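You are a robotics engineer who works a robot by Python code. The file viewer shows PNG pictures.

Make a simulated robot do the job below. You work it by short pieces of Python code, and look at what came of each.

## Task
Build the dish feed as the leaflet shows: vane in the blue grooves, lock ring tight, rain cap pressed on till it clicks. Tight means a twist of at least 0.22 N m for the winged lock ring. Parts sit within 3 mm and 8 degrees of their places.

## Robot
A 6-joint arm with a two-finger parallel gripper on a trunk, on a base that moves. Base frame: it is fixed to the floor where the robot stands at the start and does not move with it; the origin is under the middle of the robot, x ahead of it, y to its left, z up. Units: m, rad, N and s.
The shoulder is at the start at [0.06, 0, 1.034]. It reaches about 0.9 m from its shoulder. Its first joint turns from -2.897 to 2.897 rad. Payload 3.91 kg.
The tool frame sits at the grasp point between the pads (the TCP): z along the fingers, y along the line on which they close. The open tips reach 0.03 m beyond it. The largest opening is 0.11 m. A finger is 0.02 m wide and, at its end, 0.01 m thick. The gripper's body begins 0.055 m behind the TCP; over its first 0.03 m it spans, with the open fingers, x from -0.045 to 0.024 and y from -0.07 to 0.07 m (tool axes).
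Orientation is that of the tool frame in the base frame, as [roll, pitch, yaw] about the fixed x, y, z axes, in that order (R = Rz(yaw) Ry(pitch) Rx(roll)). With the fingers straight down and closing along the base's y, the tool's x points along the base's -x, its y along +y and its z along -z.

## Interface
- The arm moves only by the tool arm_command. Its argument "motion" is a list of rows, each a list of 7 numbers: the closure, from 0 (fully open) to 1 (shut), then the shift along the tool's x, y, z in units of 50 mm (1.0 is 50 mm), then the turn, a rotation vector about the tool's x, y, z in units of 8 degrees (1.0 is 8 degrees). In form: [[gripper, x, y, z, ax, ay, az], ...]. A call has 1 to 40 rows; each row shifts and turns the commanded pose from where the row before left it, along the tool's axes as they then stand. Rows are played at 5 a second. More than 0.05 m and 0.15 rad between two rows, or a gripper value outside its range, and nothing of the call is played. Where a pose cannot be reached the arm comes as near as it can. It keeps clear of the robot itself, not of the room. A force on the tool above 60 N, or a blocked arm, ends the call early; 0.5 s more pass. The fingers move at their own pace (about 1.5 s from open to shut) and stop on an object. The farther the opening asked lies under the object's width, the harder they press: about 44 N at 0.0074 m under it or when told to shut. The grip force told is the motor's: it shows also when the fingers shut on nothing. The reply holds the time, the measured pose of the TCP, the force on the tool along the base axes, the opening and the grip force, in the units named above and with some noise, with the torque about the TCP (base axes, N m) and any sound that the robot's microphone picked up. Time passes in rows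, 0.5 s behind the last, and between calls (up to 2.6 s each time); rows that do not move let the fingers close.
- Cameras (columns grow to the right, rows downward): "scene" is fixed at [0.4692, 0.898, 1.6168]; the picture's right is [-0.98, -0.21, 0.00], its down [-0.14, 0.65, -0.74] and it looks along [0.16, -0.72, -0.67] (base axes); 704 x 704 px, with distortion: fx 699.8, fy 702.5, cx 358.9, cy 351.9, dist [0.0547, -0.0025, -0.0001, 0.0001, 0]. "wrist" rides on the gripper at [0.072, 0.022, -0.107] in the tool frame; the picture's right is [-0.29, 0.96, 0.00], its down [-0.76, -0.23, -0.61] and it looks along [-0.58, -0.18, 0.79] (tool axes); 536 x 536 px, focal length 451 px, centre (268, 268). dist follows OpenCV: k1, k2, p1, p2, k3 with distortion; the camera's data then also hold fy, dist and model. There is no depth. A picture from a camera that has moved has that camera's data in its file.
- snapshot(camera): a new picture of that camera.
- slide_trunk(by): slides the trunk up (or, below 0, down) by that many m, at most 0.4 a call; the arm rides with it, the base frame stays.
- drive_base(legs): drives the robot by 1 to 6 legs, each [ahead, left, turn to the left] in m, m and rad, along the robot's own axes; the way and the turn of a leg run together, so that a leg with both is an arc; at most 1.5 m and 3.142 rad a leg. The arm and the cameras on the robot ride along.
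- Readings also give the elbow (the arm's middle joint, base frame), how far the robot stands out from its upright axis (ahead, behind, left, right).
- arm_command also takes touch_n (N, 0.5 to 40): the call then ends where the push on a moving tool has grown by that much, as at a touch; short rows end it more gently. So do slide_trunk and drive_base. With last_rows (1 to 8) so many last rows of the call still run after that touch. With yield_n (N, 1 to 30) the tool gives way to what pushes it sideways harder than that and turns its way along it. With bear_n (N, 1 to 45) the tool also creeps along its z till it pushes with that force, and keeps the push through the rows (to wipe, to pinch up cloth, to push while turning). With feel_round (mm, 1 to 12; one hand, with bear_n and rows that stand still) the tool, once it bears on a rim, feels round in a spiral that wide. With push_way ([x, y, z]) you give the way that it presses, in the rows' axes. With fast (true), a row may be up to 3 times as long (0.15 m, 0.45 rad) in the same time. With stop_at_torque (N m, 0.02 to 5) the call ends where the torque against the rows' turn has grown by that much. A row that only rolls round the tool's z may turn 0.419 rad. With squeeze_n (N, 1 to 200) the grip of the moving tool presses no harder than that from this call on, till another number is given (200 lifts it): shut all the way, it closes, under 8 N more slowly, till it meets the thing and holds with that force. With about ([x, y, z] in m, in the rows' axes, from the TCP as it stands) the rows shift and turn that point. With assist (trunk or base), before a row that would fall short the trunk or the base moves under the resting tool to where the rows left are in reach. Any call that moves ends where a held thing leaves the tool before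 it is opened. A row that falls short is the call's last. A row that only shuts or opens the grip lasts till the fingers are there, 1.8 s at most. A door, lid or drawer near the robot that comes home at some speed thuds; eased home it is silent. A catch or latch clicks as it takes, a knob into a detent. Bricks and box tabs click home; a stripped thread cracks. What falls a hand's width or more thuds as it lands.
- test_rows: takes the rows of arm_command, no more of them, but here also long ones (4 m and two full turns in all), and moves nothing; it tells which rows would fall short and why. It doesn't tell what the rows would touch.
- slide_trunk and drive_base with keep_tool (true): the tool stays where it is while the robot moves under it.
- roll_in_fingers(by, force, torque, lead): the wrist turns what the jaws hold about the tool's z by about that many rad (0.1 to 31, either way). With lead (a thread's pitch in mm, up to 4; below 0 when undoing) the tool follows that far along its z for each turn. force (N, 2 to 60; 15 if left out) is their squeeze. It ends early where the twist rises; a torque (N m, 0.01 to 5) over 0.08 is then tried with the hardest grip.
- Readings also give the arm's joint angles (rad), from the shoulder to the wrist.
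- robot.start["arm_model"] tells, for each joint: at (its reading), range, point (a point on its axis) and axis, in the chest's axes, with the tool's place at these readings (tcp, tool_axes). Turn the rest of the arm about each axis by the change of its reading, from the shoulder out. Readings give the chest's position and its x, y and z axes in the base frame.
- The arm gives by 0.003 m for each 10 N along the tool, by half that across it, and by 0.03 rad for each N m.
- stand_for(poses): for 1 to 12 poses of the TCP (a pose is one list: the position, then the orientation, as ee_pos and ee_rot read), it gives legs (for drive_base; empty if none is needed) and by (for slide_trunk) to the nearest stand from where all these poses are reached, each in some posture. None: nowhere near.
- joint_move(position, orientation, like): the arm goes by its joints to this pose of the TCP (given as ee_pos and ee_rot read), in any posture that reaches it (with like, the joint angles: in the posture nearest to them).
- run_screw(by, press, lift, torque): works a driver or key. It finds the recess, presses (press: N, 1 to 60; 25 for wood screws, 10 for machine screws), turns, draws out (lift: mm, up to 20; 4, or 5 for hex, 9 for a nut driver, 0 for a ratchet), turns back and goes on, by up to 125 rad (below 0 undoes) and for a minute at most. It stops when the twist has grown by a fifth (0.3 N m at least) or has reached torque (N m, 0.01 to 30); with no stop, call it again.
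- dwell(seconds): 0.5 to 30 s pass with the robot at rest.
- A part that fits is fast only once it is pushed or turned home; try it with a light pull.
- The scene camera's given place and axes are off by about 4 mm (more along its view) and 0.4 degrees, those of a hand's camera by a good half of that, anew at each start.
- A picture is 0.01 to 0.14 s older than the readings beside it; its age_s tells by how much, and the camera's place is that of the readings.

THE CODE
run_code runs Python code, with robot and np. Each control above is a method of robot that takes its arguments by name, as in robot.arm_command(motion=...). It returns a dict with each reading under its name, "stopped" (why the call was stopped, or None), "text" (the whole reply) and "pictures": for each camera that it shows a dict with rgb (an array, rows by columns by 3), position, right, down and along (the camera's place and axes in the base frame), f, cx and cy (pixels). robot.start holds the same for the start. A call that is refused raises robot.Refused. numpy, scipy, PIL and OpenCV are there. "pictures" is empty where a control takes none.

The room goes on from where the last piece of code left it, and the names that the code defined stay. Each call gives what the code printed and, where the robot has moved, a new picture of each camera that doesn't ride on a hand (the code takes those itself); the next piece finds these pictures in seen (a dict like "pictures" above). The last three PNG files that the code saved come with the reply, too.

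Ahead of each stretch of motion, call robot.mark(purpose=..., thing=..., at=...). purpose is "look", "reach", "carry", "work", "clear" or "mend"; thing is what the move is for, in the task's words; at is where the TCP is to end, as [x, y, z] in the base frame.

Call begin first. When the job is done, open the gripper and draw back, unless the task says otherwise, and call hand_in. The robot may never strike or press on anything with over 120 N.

Request:
begin()

```text
The code runs in /workdir/runs/start0.
clock: 0.0
ee_pos: [0.3995, 0.2022, 1.1285]
ee_rot: [-3.139, 0.0, -3.141]
force: [-0.1, -0.1, -0.3]
ft_torque: [-0.05, 0.03, 0.0]
opening: 0.1099
grasp_force: 0.1
joint angles: [-0.538, 0.253, 0.0, 1.408, 0.0, 1.478, 0.538]
elbow: [0.113, 0.0314, 1.3923]
trunk travel left (down, up): [-0.474, 0.116]
robot x, y, heading: [-0.0011, 0.0006, -0.002]
stands out: [0.452, 0.296, 0.296, 0.296]
chest position: [0.0008, 0.0009, 1.0351]
chest axes: [[1.0, 0.0, -0.0004], [0.0, 1.0, -0.0008], [0.0004, 0.0008, 1.0]]
at 0 s; pictures: scene
```

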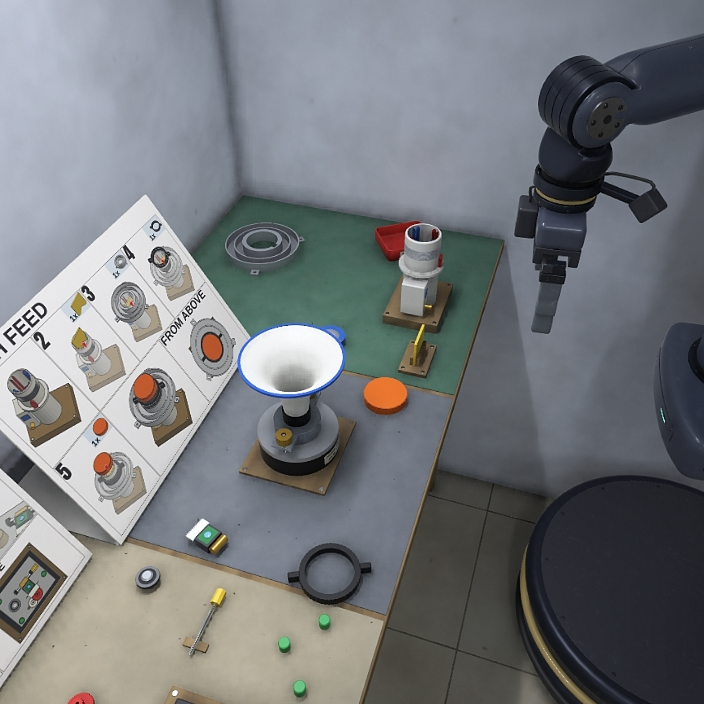

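```python
from PIL import Image
import cv2, json
print({k:(v if k not in('pictures',) else None) for k,v in robot.start.items()})
s=robot.snapshot(camera="scene")
print(s.keys())
p=s['pictures']['scene']
print({k:v for k,v in p.items() if k!='rgb'})
Image.fromarray(p['rgb']).save('scene0.png')
w=robot.snapshot(camera="wrist")['pictures']['wrist']
print({k:v for k,v in w.items() if k!='rgb'})
def crop(img,box,sc,name):
    im=Image.fromarray(img).crop(box); im=im.resize((int(im.width*sc),int(im.height*sc)),Image.BICUBIC); im.save(name)
crop(p['rgb'],(0,180,270,560),3.5,'leaf.png')
Image.fromarray(w['rgb']).save('w0.png')
```

```text
{'stopped': None, 'text': 'clock: 0.0\nee_pos: [0.3995, 0.2022, 1.1285]\nee_rot: [-3.139, 0.0, -3.141]\nforce: [-0.1, -0.1, -0.3]\nft_torque: [-0.05, 0.03, 0.0]\nopening: 0.1099\ngrasp_force: 0.1\njoint angles: [-0.538, 0.253, 0.0, 1.408, 0.0, 1.478, 0.538]\nelbow: [0.113, 0.0314, 1.3923]\ntrunk travel left (down, up): [-0.474, 0.116]\nrobot x, y, heading: [-0.0011, 0.0006, -0.002]\nstands out: [0.452, 0.296, 0.296, 0.296]\nchest position: [0.0008, 0.0009, 1.0351]\nchest axes: [[1.0, 0.0, -0.0004], [0.0, 1.0, -0.0008], [0.0004, 0.0008, 1.0]]', 'clock': 0.0, 'ee_pos': [0.3995, 0.2022, 1.1285], 'ee_rot': [-3.139, 0.0, -3.141], 'force': [-0.1, -0.1, -0.3], 'ft_torque': [-0.05, 0.03, 0.0], 'opening': 0.1099, 'grasp_force': 0.1, 'joint angles': [-0.538, 0.253, 0.0, 1.408, 0.0, 1.478, 0.538], 'elbow': [0.113, 0.0314, 1.3923], 'trunk travel left (down, up)': [-0.474, 0.116], 'robot x, y, heading': [-0.0011, 0.0006, -0.002], 'stands out': [0.452, 0.296, 0.296, 0.296], 'chest position': [0.0008, 0.0009, 1.0351], 'chest axes': [[1.0, 0.0, -0.0004], [0.0, 1.0, -0.0008], [0.0004, 0.0008, 1.0]], 'pictures': None, 'arm_model': {'at': [-0.53721, 0.25325, 0.0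, 1.40935, 0.0, 1.47917, 0.53721], 'range': [[-2.86234, 2.86234], [-1.46608, 2.05949], [0.0, 0.0], [0.03491, 2.6529], [-2.86234, 2.86234], [-2.00713, 2.00713], [-3.00197, 3.00197]], 'point': [[0.0597, -0.0007, -0.1654], [0.0596, -0.0009, 0.0002], [0.0831, 0.0131, 0.1059], [0.1129, 0.0306, 0.3601], [0.2025, 0.0841, 0.3205], [0.398, 0.2005, 0.2997], [0.398, 0.2006, 0.2297]], 'axis': [[0.0004, 0.0008, -1.0], [-0.5117, 0.8591, 0.0005], [0.0, 0.0, 0.0], [-0.5117, 0.8591, 0.0005], [0.8556, 0.5097, -0.0908], [-0.5117, 0.8591, 0.0004], [0.0004, 0.0007, -1.0]], 'slides': [False, False, False, False, False, False, False], 'tcp': [0.3981, 0.2007, 0.0947], 'tool_axes': [[-1.0, 0.0, -0.0004], [0.0, 1.0, 0.0007], [0.0004, 0.0007, -1.0]]}}
dict_keys(['stopped', 'text', 'taken', 'pictures'])
{'position': array([0.4692, 0.898 , 1.6168]), 'right': array([-0.9767, -0.2148,  0.    ]), 'down': array([-0.144 ,  0.6547, -0.742 ]), 'along': array([ 0.1594, -0.7247, -0.6703]), 'f': 699.8, 'cx': 358.9, 'cy': 351.9, 'fy': 702.5, 'dist': array([ 0.0547, -0.0025, -0.0001,  0.0001,  0.    ]), 'model': 'radial', 'age_s': 0.033}
{'position': array([0.327 , 0.2243, 1.2341]), 'right': array([ 2.906e-01,  9.569e-01, -2.000e-04]), 'down': array([ 0.7609, -0.231 ,  0.6063]), 'along': array([ 0.5801, -0.1765, -0.7952]), 'f': 450.6, 'cx': 268.0, 'cy': 268.0, 'age_s': 0.036}
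at 0 s; pictures: scene0.png, leaf.png, w0.png
```

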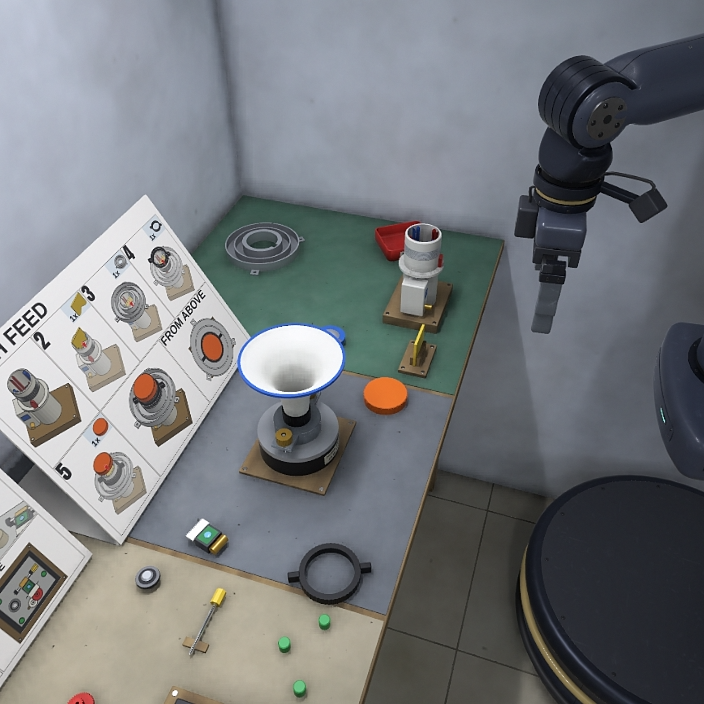

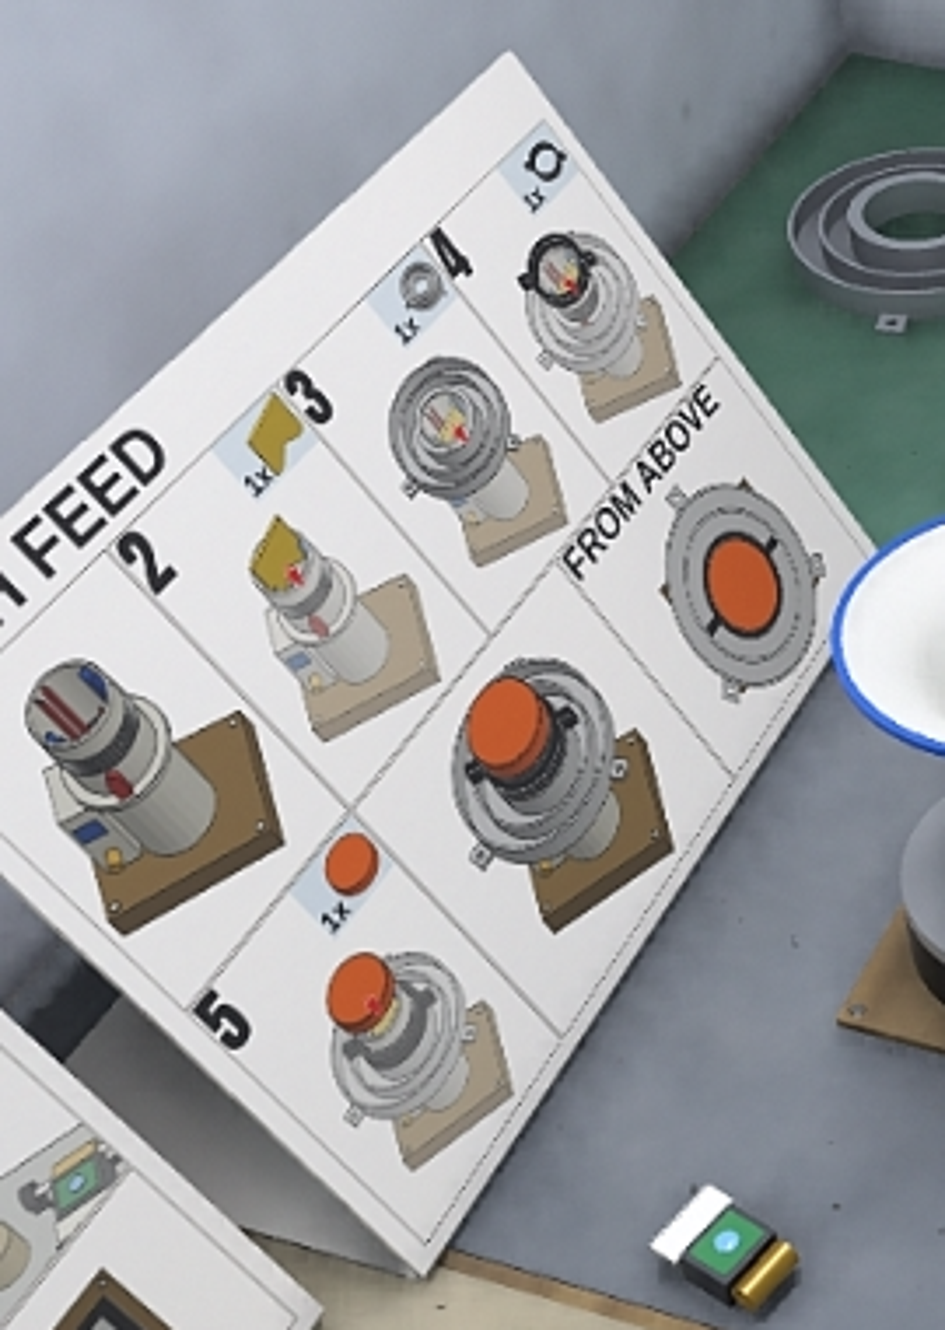

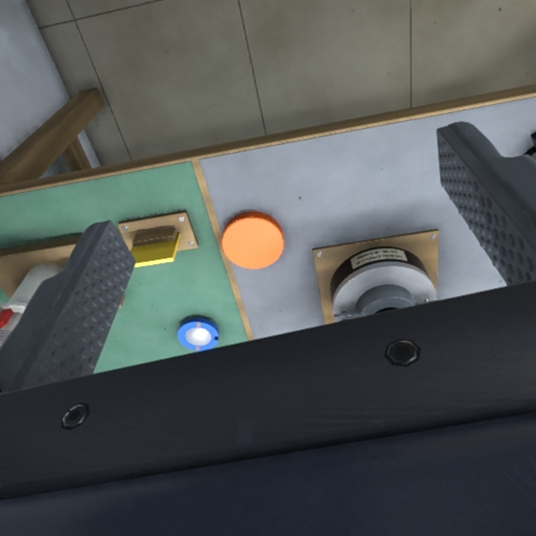

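```python
def snap(cam,n=1):
    ps=[robot.snapshot(camera=cam)['pictures'][cam] for _ in range(n)]
    q=dict(ps[-1]); q['rgb']=np.clip(np.mean([x['rgb'].astype(float) for x in ps],0)+.5,0,255).astype(np.uint8)
    for k in ('position','right','down','along'): q[k]=np.mean([x[k] for x in ps],0)
    return q
S0=snap('scene',12); W0=snap('wrist',8)
# leaflet corners (approx): the frame
src=np.float32([[0+ 110/3.5,180+548/3.5],[545/3.5,180+122/3.5],[720/3.5,180+358/3.5],[352/3.5,180+808/3.5]])
dst=np.float32([[400,150],[1500,150],[1500,620],[400,620]])
H=cv2.getPerspectiveTransform(src,dst)
Image.fromarray(cv2.warpPerspective(S0['rgb'],H,(1600,1200),flags=cv2.INTER_CUBIC)).save('leaf.png')
crop(S0['rgb'],(350,205,490,425),6,'a.png')
crop(S0['rgb'],(210,205,320,290),9,'b.png')
```

```text
at 0 s; pictures: leaf.png, a.png, b.png
```

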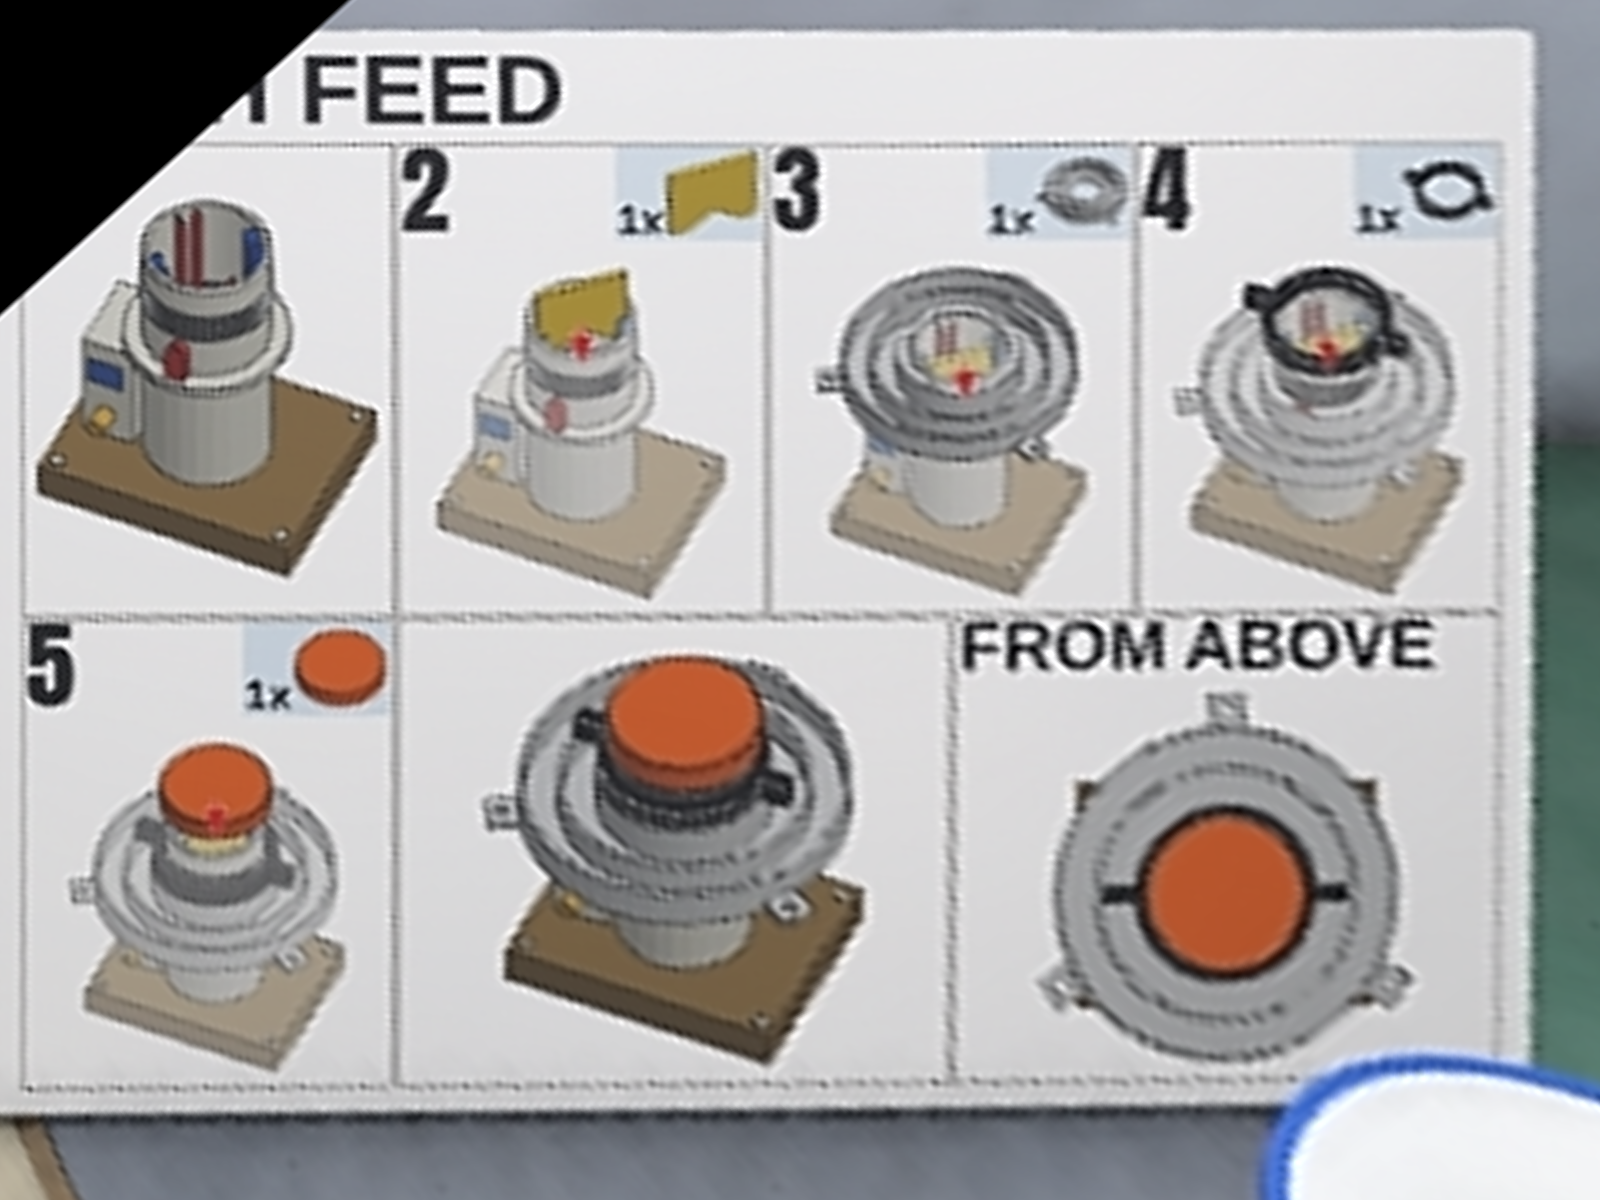

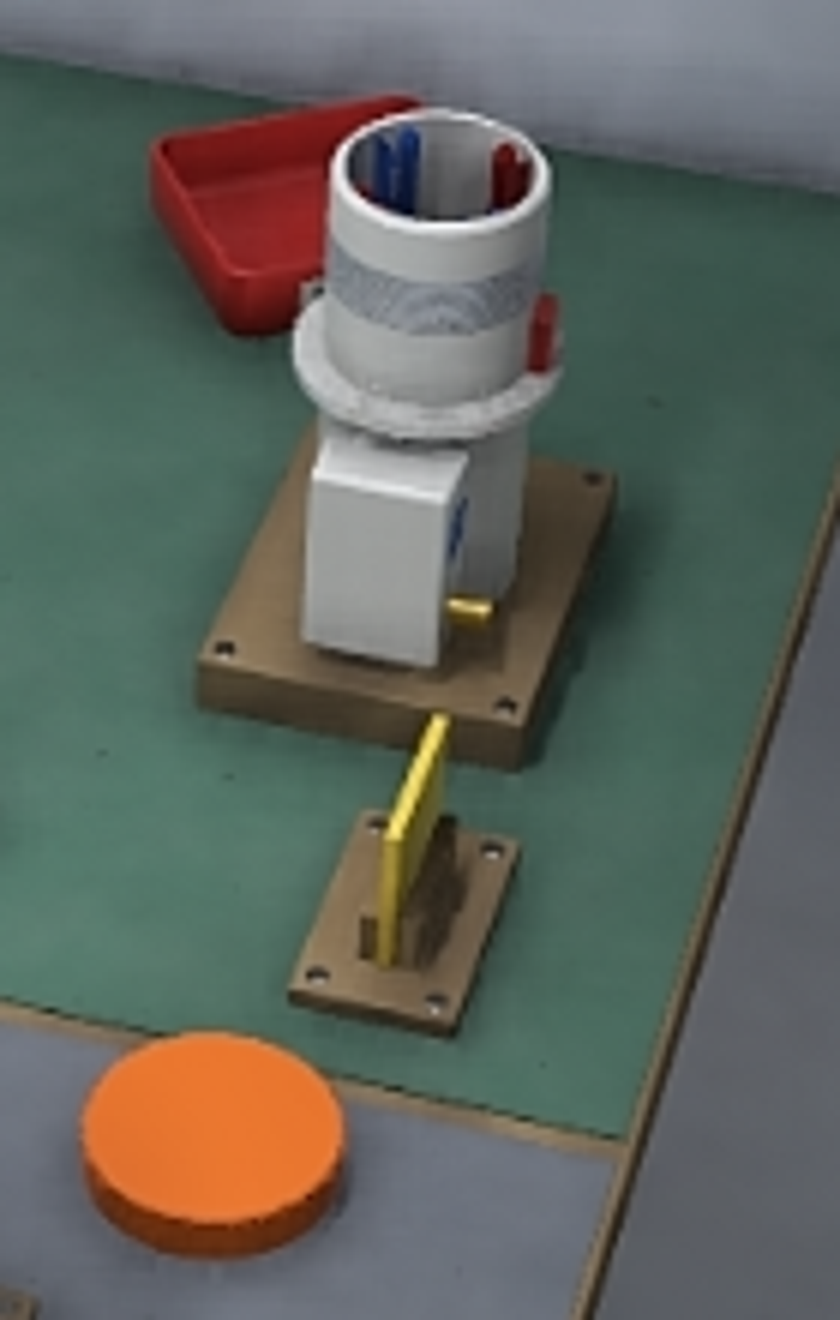

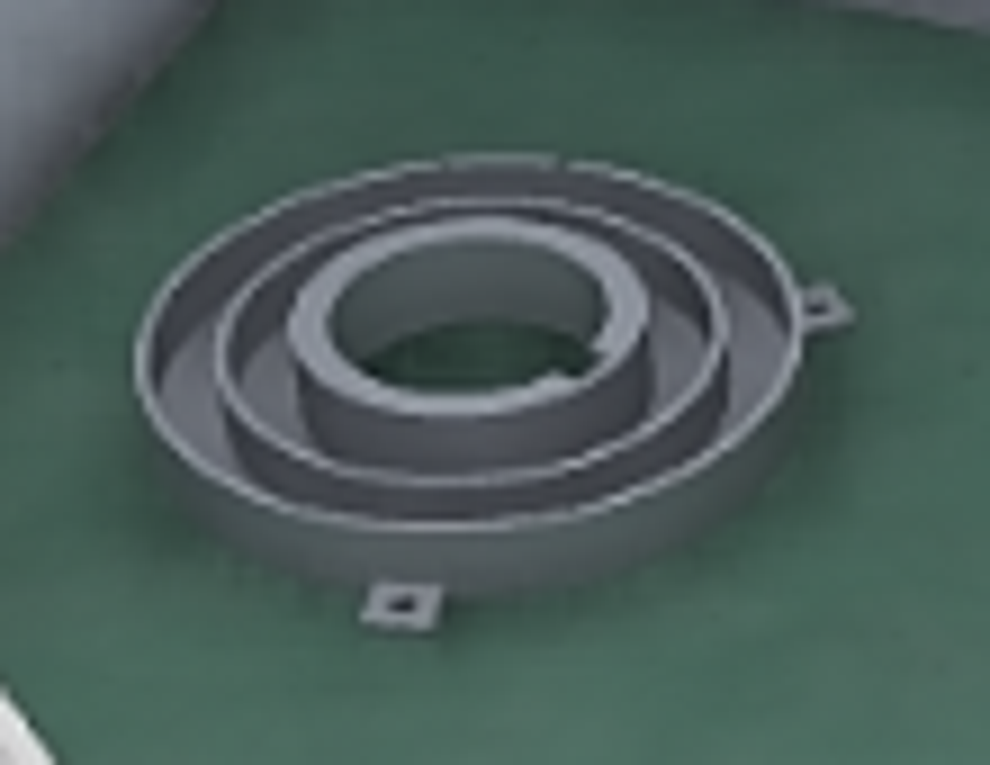

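```python
from scipy.spatial.transform import Rotation as Rot
from scipy.optimize import least_squares
def camR(c): 
    M=np.array([c['right'],c['down'],c['along']]).T
    u,_,vt=np.linalg.svd(M); return u@vt
def ray(c,u,v):
    K=np.array([[c['f'],0,c['cx']],[0,c.get('fy',c['f']),c['cy']],[0,0,1.]])
    d=np.array(c.get('dist',np.zeros(5)),float)
    x=cv2.undistortPoints(np.array([[[u,v]]],float),K,d)[0,0]
    r=camR(c)@np.array([x[0],x[1],1.]); return r/np.linalg.norm(r)
def proj(c,P):
    P=np.atleast_2d(np.array(P,float)); Q=(P-c['position'])@camR(c)
    K=np.array([[c['f'],0,c['cx']],[0,c.get('fy',c['f']),c['cy']],[0,0,1.]])
    d=np.array(c.get('dist',np.zeros(5)),float)
    return cv2.projectPoints(Q,np.zeros(3),np.zeros(3),K,d)[0][:,0]
def onz(c,u,v,z):
    r=ray(c,u,v); t=(z-c['position'][2])/r[2]; return c['position']+t*r
def tri(obs):
    A=np.zeros((3,3));b=np.zeros(3)
    for c,u,v in obs:
        r=ray(c,u,v);M=np.eye(3)-np.outer(r,r);A+=M;b+=M@c['position']
    P=np.linalg.solve(A,b)
    return P,[np.round(proj(c,P)[0]-[u,v],1) for c,u,v in obs]
np.set_printoptions(precision=4,suppress=True)
crop(W0['rgb'],(100,190,300,370),6,'a.png')
crop(S0['rgb'],(275,525,385,620),9,'b.png')
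crop(S0['rgb'],(225,310,370,500),6,'c.png')
```

```text
at 0 s; pictures: a.png, b.png, c.png
```

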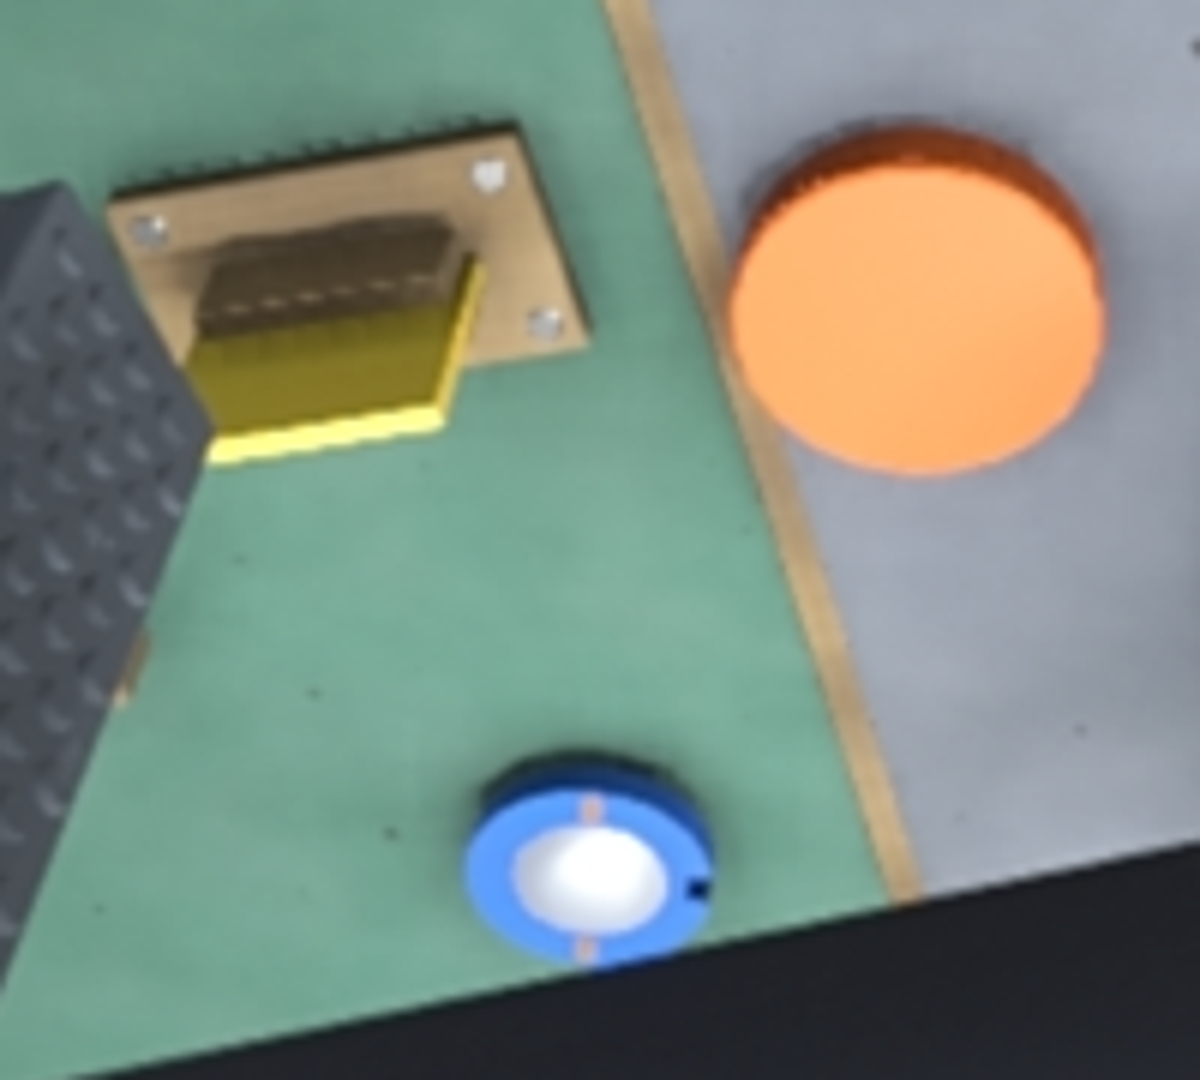

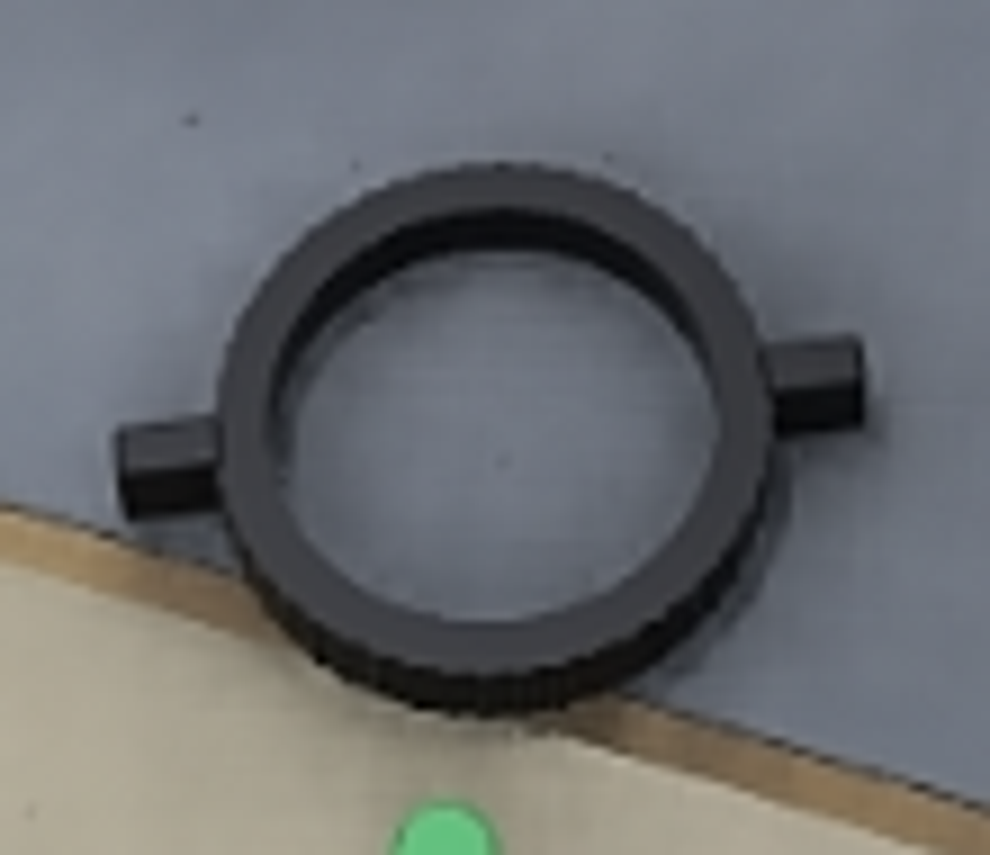

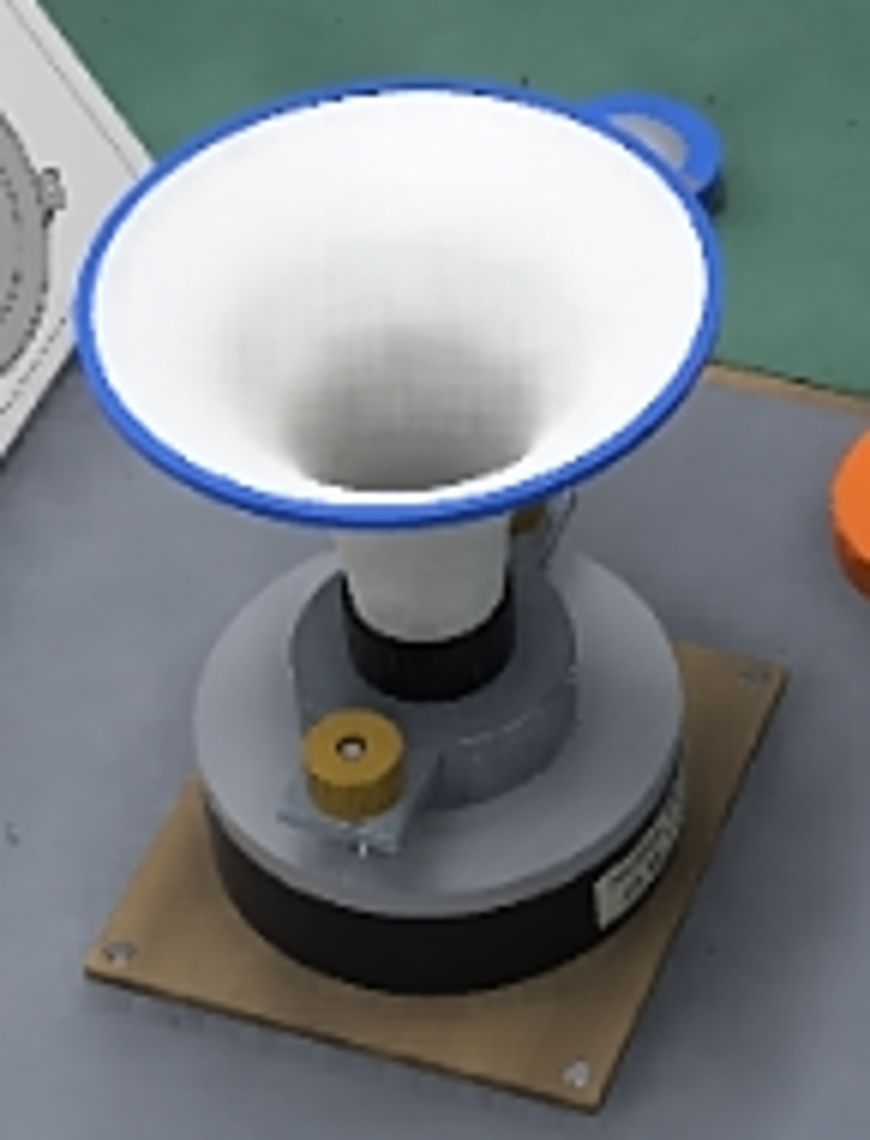

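```python
def A(u,v): return (S0,350+u/6-.5,205+v/6-.5)
def B(u,v): return (W0,100+u/6-.5,190+v/6-.5)
pts={'screw near+y':[A(436,1003),B(489,175)],'screw far+y':[A(316,975),B(546,323)],'screw near-y':[A(492,852),B(149,229)],
'vane top +y':[A(393,835),B(440,415)],'cap top':[A(214,1126),B(917,321)],'corner far+y':[A(289,991),B(590,345)],'corner near+y':[A(455,1026),B(517,130)]}
for k,o in pts.items(): print(k,*tri(o))
print('junction',tri([A(625,1150),(W0,196,159)]))
print('horn screw',tri([(S0,225+578/6-.5,310+1075/6-.5),(W0,433,236)]))
print('horn screw',tri([(S0,225+755/6-.5,310+678/6-.5),(W0,319,254)]))
```

```text
screw near+y [0.5447 0.0586 0.8144] [array([1.1, 1.5]), array([-0.6,  2.8])]
screw far+y [0.5786 0.0552 0.8139] [array([1.3, 1.9]), array([-0.8,  3.2])]
screw near-y [ 0.5381 -0.0067  0.8136] [array([1.2, 1.8]), array([-0.8,  3.2])]
vane top +y [0.5606 0.0507 0.8651] [array([1.2, 2. ]), array([-1. ,  3.5])]
cap top [0.5946 0.1238 0.8196] [array([1.3, 1.7]), array([-0.7,  3. ])]
corner far+y [0.5855 0.0613 0.813 ] [array([1. , 1.5]), array([-0.7,  2.6])]
corner near+y [0.5379 0.067  0.8145] [array([1.3, 1.7]), array([-0.6,  3.2])]
junction (array([0.4871, 0.0998, 0.811 ]), [array([1.4, 1.4]), array([-0.4,  3.2])])
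horn screw (array([0.6497, 0.3198, 0.8102]), [array([1.2, 1.4]), array([-0.5,  2.2])])
horn screw (array([0.6363, 0.1912, 0.8114]), [array([1.2, 1.6]), array([-0.6,  2.5])])
at 0 s; pictures: none, as the robot has not moved
```

```python
zt=0.807
def O(t,z): return onz(*t,z)
print('base corners',[O(A(*q),zt) for q in [(197,707),(521,770)]])
for h in (0.015,0.02,0.025):
  print('base top',h,[O(A(*q),zt+h) for q in [(197,660),(523,724),(619,473)]])
  print('  screws',[O(A(*q),zt+h) for q in [(223,650),(505,706),(593,478)]])
for z in (0.92,0.93,0.94,0.95,0.96): print(z,O(A(440,170),z),np.linalg.norm(O(A(329,170),z)-O(A(551,170),z)))
def Bq(u,v): return (S0,210+u/9-.5,205+v/9-.5)
for h in (0.015,0.02,0.025): print('scalar',O(Bq(470,340),zt+h),np.linalg.norm(O(Bq(135,365),zt+h)-O(Bq(805,320),zt+h)),O(Bq(470,315),zt+h),np.linalg.norm(O(Bq(290,325),zt+h)-O(Bq(650,305),zt+h)))
def Cq(u,v): return (S0,275+u/9-.5,525+v/9-.5)
h=.012
print('lock',O(Cq(495,416),zt+h),O(Cq(113,446),zt+h),O(Cq(863,358),zt+h),np.linalg.norm(O(Cq(218,420),zt+h)-O(Cq(775,415),zt+h)),np.linalg.norm(O(Cq(268,420),zt+h)-O(Cq(722,415),zt+h)))
for z in (.95,.97,1.0,1.02): print('horn',onz(S0,291,360,z),np.linalg.norm(onz(S0,237,360,z)-onz(S0,345,360,z)))
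print('horn base',onz(S0,297.5,430,zt+.04))
print('leaflet',onz(S0,122,545,zt),onz(S0,250,340,zt))
print('table corner',onz(S0,504,240,zt),onz(S0,244,195,zt))
```

```text
base corners [array([ 0.6374, -0.0643,  0.807 ]), array([ 0.5381, -0.0563,  0.807 ])]
base top 0.015 [array([ 0.6385, -0.068 ,  0.822 ]), array([ 0.539 , -0.0594,  0.822 ]), array([ 0.526 , -0.1881,  0.822 ])]
  screws [array([ 0.6317, -0.0744,  0.822 ]), array([ 0.5453, -0.0664,  0.822 ]), array([ 0.5337, -0.1838,  0.822 ])]
base top 0.02 [array([ 0.6374, -0.0619,  0.827 ]), array([ 0.5386, -0.0533,  0.827 ]), array([ 0.5257, -0.1813,  0.827 ])]
  screws [array([ 0.6307, -0.0682,  0.827 ]), array([ 0.5449, -0.0604,  0.827 ]), array([ 0.5333, -0.177 ,  0.827 ])]
base top 0.025 [array([ 0.6363, -0.0559,  0.832 ]), array([ 0.5382, -0.0473,  0.832 ]), array([ 0.5253, -0.1745,  0.832 ])]
  screws [array([ 0.6297, -0.0621,  0.832 ]), array([ 0.5444, -0.0543,  0.832 ]), array([ 0.5329, -0.1702,  0.832 ])]
0.92 [ 0.5903 -0.1955  0.92  ] 0.0673979671117998
0.93 [ 0.5886 -0.1798  0.93  ] 0.06643071729676259
0.94 [ 0.5868 -0.1641  0.94  ] 0.06546346748172516
0.95 [ 0.5851 -0.1484  0.95  ] 0.06449621766668788
0.96 [ 0.5834 -0.1327  0.96  ] 0.06352896785165056
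scalar [ 0.9235 -0.2435  0.822 ] 0.15088739382818322 [ 0.9267 -0.2533  0.822 ] 0.0815245232453812
scalar [ 0.9206 -0.2363  0.827 ] 0.1499381777120018 [ 0.9238 -0.246   0.827 ] 0.08101166137292662
scalar [ 0.9178 -0.2292  0.832 ] 0.14898896159582067 [ 0.9209 -0.2388  0.832 ] 0.08049879950047197
lock [0.6071 0.4435 0.819 ] [0.658  0.4593 0.819 ] [0.5586 0.4237 0.819 ] 0.0779074710911421 0.06349903816827944
horn [0.7171 0.2141 0.95  ] 0.1513065072851068
horn [0.7097 0.2346 0.97  ] 0.14676821972406592
horn [0.6986 0.2654 1.    ] 0.1399607883825043
horn [0.6911 0.2859 1.02  ] 0.13542250082146334
horn base [0.7034 0.2505 0.847 ]
leaflet [0.8847 0.4575 0.807 ] [0.8553 0.0333 0.807 ]
table corner [ 0.4406 -0.3813  0.807 ] [ 1.0319 -0.4405  0.807 ]
at 0 s; pictures: none, as the robot has not moved
```

```python
def Rdown(deg):
    a=np.radians(deg); x=np.array([np.cos(a),np.sin(a),0]); z=np.array([0,0,-1.]); return np.array([x,np.cross(z,x),z]).T
def rpy(R): return list(Rot.from_matrix(R).as_euler('xyz'))
poses=[[0.558,0.026,0.875]+rpy(Rdown(85)),[0.582,-0.125,1.06]+rpy(Rdown(125)),[0.582,-0.125,0.95]+rpy(Rdown(125)),[0.925,-0.24,0.845]+rpy(Rdown(165)),[0.925,-0.24,0.92]+rpy(Rdown(165)),[0.607,0.4435,0.84]+rpy(Rdown(200)),[0.595,0.124,0.84]+rpy(Rdown(180))]
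print(robot.stand_for(poses=poses))
print('wall/floor',[onz(S0,u,v,0) for u,v in [(440,472),(540,497)]])
print('leg foot scene',onz(S0,432,495,0),'wrist',onz(W0,92,95,0), 'wall wrist',onz(W0,27,0,0),onz(W0,100,165,0))
for z in (0.2,0.25,0.3,0.35,0.4): print(z,[np.round(np.linalg.norm(onz(S0,u,v,z)[:2]),3) for u,v in [(527,580),(560,500),(630,478),(570,680)]])
for z in (0.6,0.7,0.8,0.9): print(z,[onz(S0,u,v,z) for u,v in [(655,380),(672,326),(668,450)]])
crop(S0['rgb'],(400,300,704,704),3,'a.png')
```

```text
{'stopped': None, 'text': 'legs: [[0.3, 0.075, 0.0]]\nby: 0.1', 'legs': [[0.3, 0.075, 0.0]], 'by': 0.1, 'pictures': {}}
wall/floor [array([ 0.5137, -0.3961,  0.    ]), array([ 0.2306, -0.3706, -0.    ])]
leg foot scene [ 0.5252 -0.3112  0.    ] wrist [ 0.5364 -0.3297  0.    ] wall wrist [ 0.2972 -0.3639  0.    ] [ 0.7206 -0.4106  0.    ]
0.2 [np.float64(0.283), np.float64(0.303), np.float64(0.325), np.float64(0.289)]
0.25 [np.float64(0.294), np.float64(0.283), np.float64(0.285), np.float64(0.314)]
0.3 [np.float64(0.307), np.float64(0.268), np.float64(0.247), np.float64(0.339)]
0.35 [np.float64(0.322), np.float64(0.259), np.float64(0.212), np.float64(0.364)]
0.4 [np.float64(0.34), np.float64(0.256), np.float64(0.182), np.float64(0.389)]
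0.6 [array([ 0.0978, -0.2482,  0.6   ]), array([ 0.0462, -0.4355,  0.6   ]), array([ 0.0916, -0.06  ,  0.6   ])]
0.7 [array([ 0.1344, -0.1354,  0.7   ]), array([ 0.0878, -0.3043,  0.7   ]), array([0.1287, 0.0342, 0.7   ])]
0.8 [array([ 0.1709, -0.0227,  0.8   ]), array([ 0.1294, -0.1732,  0.8   ]), array([0.1659, 0.1284, 0.8   ])]
0.9 [array([0.2074, 0.09  , 0.9   ]), array([ 0.171 , -0.0421,  0.9   ]), array([0.203 , 0.2227, 0.9   ])]
at 0 s; pictures: scene, a.png
```

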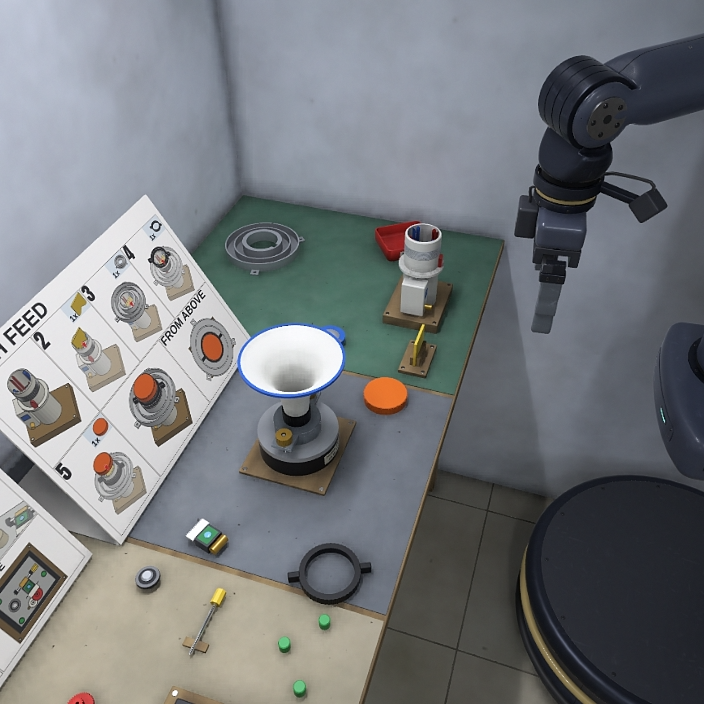

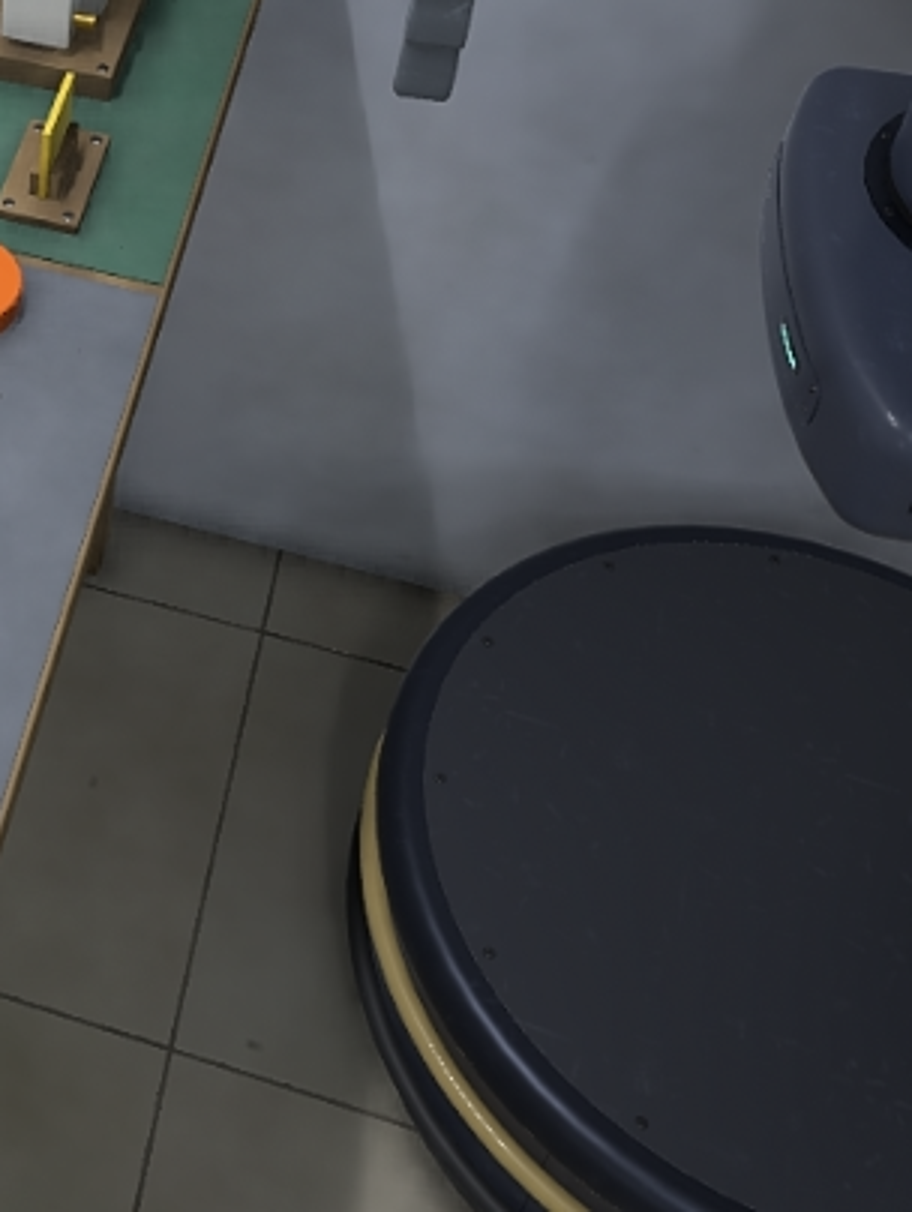

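```python
from scipy.spatial.transform import Slerp
def pose_of(r): return np.array(r['ee_pos'],float),Rot.from_euler('xyz',r['ee_rot']).as_matrix()
def rows_from(P0,R0,seq):
    rows=[];P,R=P0,R0
    for (p,Rn,g) in seq:
        d=R.T@(p-P)/0.05; w=Rot.from_matrix(R.T@Rn).as_rotvec()/np.radians(8)
        rows.append([float(g)]+[float(x) for x in d]+[float(x) for x in w]);P,R=p,Rn
    return rows
P0,R0=pose_of(robot.start)
for bx in (0.22,0.24):
  for nm,p,a in [('scalar',[0.925,-0.24,0.84],165),('scalarup',[0.925,-0.24,0.92],165),('vane',[0.558,0.026,0.875],85),('tube',[0.582,-0.125,1.06],125),('tube2',[0.582,-0.125,0.95],180),('cap',[0.595,0.124,0.84],180)]:
    t=robot.test_rows(motion=rows_from(P0,R0,[(np.array(p)-[bx,0,0],Rdown(a),0)]))
    print(bx,nm,t['text'])
```

```text
0.22 scalar every row is in reach
0.22 scalarup every row is in reach
0.22 vane every row is in reach
0.22 tube every row is in reach
0.22 tube2 every row is in reach
0.22 cap every row is in reach
0.24 scalar every row is in reach
0.24 scalarup every row is in reach
0.24 vane every row is in reach
0.24 tube every row is in reach
0.24 tube2 every row is in reach
0.24 cap every row is in reach
at 0 s; pictures: scene
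```

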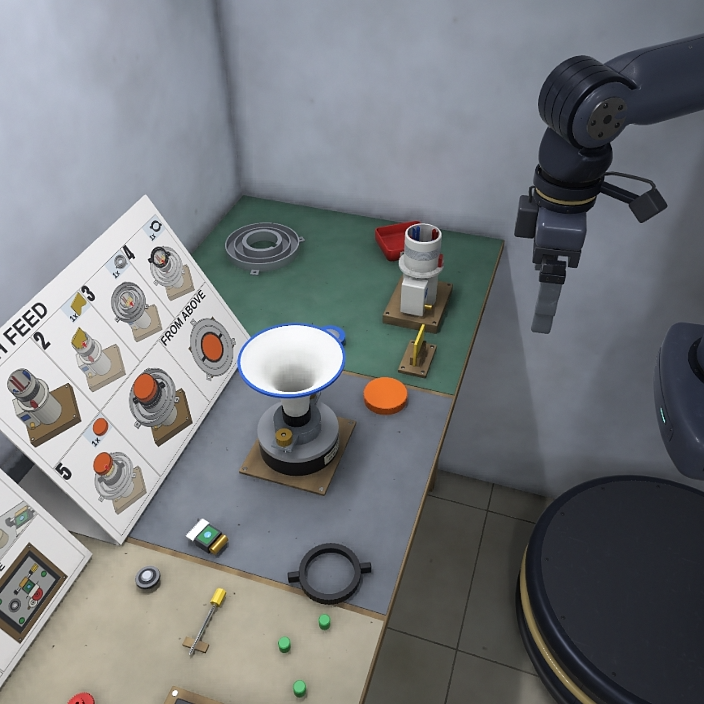

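```python
robot.mark(purpose="reach",thing="vane",at=[0.635,0.202,1.128])
r=robot.drive_base(legs=[[0.235,0,0]])
print(r['text'])
W1=snap('wrist',8); S1=snap('scene',6)
crop(W1['rgb'],(0,0,536,536),2,'a.png')
```

```text
clock: 2.0
ee_pos: [0.6343, 0.2036, 1.1277]
ee_rot: [-3.139, -0.002, -3.14]
force: [-0.6, 0.1, 0.4]
ft_torque: [-0.01, -0.03, 0.01]
opening: 0.1099
grasp_force: 0.0
joint angles: [-0.538, 0.253, 0.0, 1.41, 0.0, 1.48, 0.538]
elbow: [0.3474, 0.0305, 1.3909]
trunk travel left (down, up): [-0.474, 0.116]
robot x, y, heading: [0.236, -0.0001, 0.003]
stands out: [0.452, 0.296, 0.296, 0.296]
chest position: [0.2367, 0.0013, 1.0334]
chest axes: [[1.0, 0.0015, -0.0005], [-0.0016, 1.0, -0.0008], [0.0005, 0.0008, 1.0]]
at 2 s; pictures: scene, a.png
```

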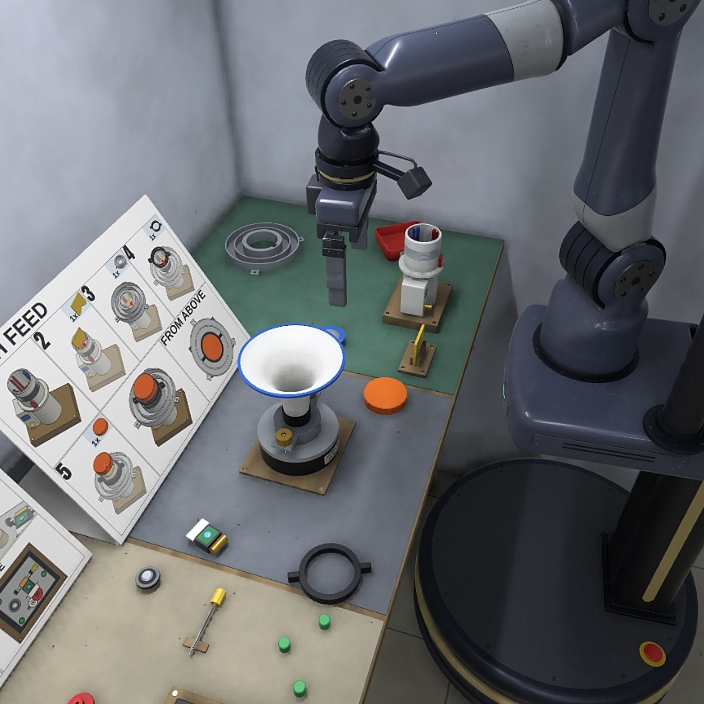

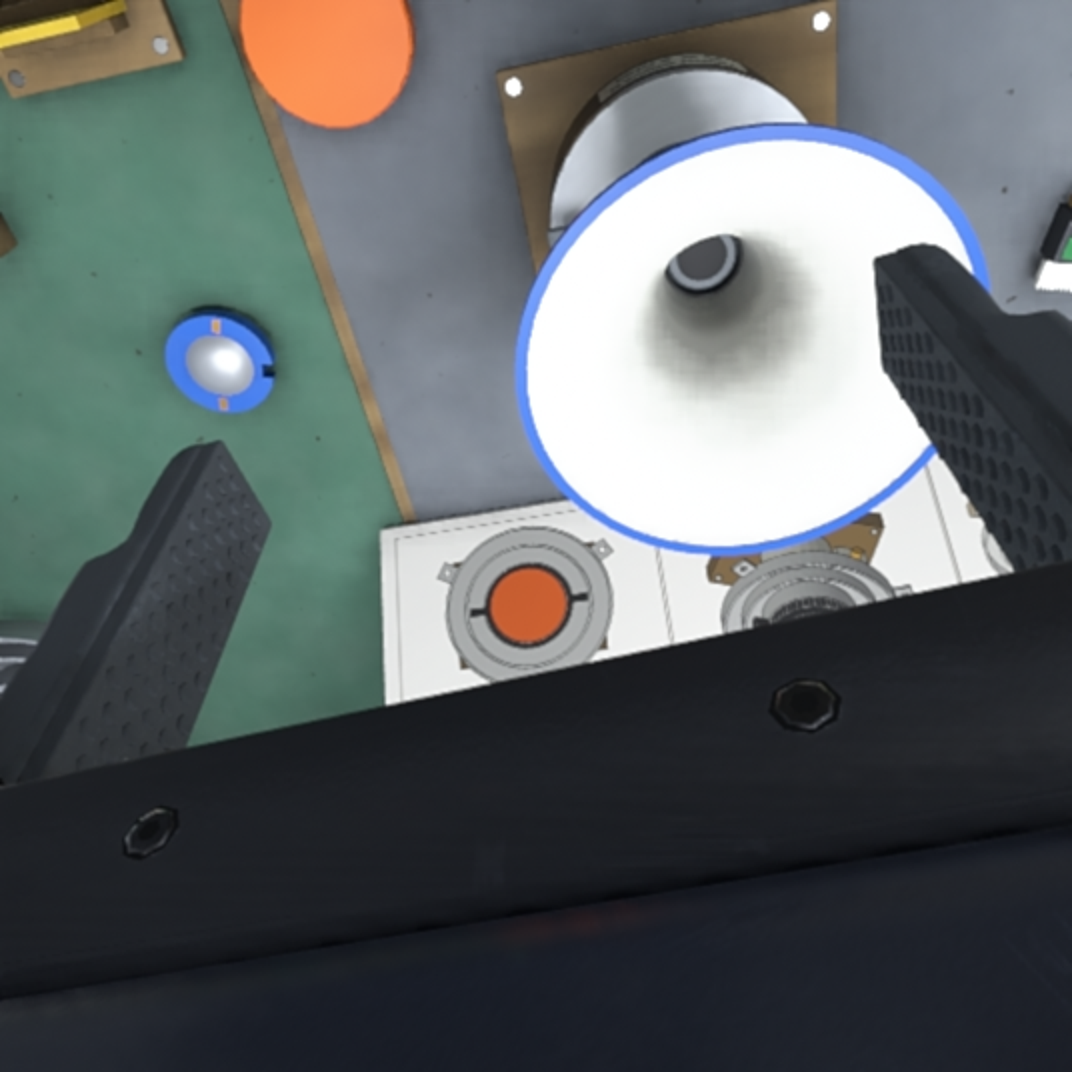

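```python
ps=[robot.snapshot(camera='wrist') for _ in range(6)]
print(ps[0]['text'],ps[0]['taken'])
for q in ps: print(q['pictures']['wrist']['position'],q['pictures']['wrist']['along'])
for c,rr in ((W0,robot.start),(W1,r)):
    P,R=pose_of(rr); print(R.T@(c['position']-P)); print(R.T@camR(c))
# finger tips as the camera should see them
P,R=pose_of(r)
for y in (-.055,.055):
    print([np.round(2*proj(W1,P+R@np.array([x,y,.03]))[0]) for x in (.01,-.01)])
print([np.round(proj(S1,P+R@np.array([x,y,.03]))[0],1) for x in (.01,-.01) for y in (.065,-.055)])
crop(S1['rgb'],(300,200,380,320),8,'a.png')
for o in ([(W0,433,236),(W1,821.5/2-.5,21/2-.5)],[(W0,319,254),(W1,514/2-.5,86.5/2-.5)],[B(546,323),(W1,160.5/2-.5,45/2-.5)],[B(697,889),(W1,268/2-.5,371/2-.5)],[B(391,832),(W1,138/2-.5,352/2-.5)]): print(tri(o))
```

```text
taken 
[0.5621 0.2254 1.2337] [ 0.5817 -0.1761 -0.7942]
[0.5621 0.2254 1.2337] [ 0.5817 -0.1761 -0.7942]
[0.5621 0.2254 1.2337] [ 0.5817 -0.1761 -0.7942]
[0.5621 0.2254 1.2337] [ 0.5817 -0.1761 -0.7942]
[0.5621 0.2254 1.2337] [ 0.5817 -0.1761 -0.7942]
[0.5621 0.2254 1.2337] [ 0.5817 -0.1761 -0.7942]
[ 0.0725  0.0219 -0.1057]
[[-0.2912 -0.7608 -0.58  ]
 [ 0.9567 -0.233  -0.1747]
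 [-0.0022 -0.6057  0.7957]]
[ 0.0724  0.0216 -0.1059]
[[-0.2893 -0.7592 -0.583 ]
 [ 0.9572 -0.2305 -0.1749]
 [-0.0015 -0.6086  0.7934]]
[array([219., 435.]), array([271., 523.])]
[array([860., 256.]), array([870., 369.])]
[array([345.3, 310.2]), array([366.2, 253.6]), array([328.9, 308. ]), array([351.2, 251.8])]
(array([0.6511, 0.3218, 0.8045]), [array([-0.,  0.]), array([ 0., -0.])])
(array([0.6379, 0.1918, 0.8047]), [array([-0.3,  0.1]), array([ 0.3, -0.1])])
(array([0.5796, 0.0541, 0.8059]), [array([-0.3,  0.2]), array([ 0.5, -0.2])])
(array([0.7285, 0.0289, 0.81  ]), [array([ 0., -0.]), array([-0.,  0.])])
(array([ 0.7039, -0.0375,  0.7967]), [array([-0.3,  0.2]), array([ 0.3, -0.2])])
at 2 s; pictures: a.png
```

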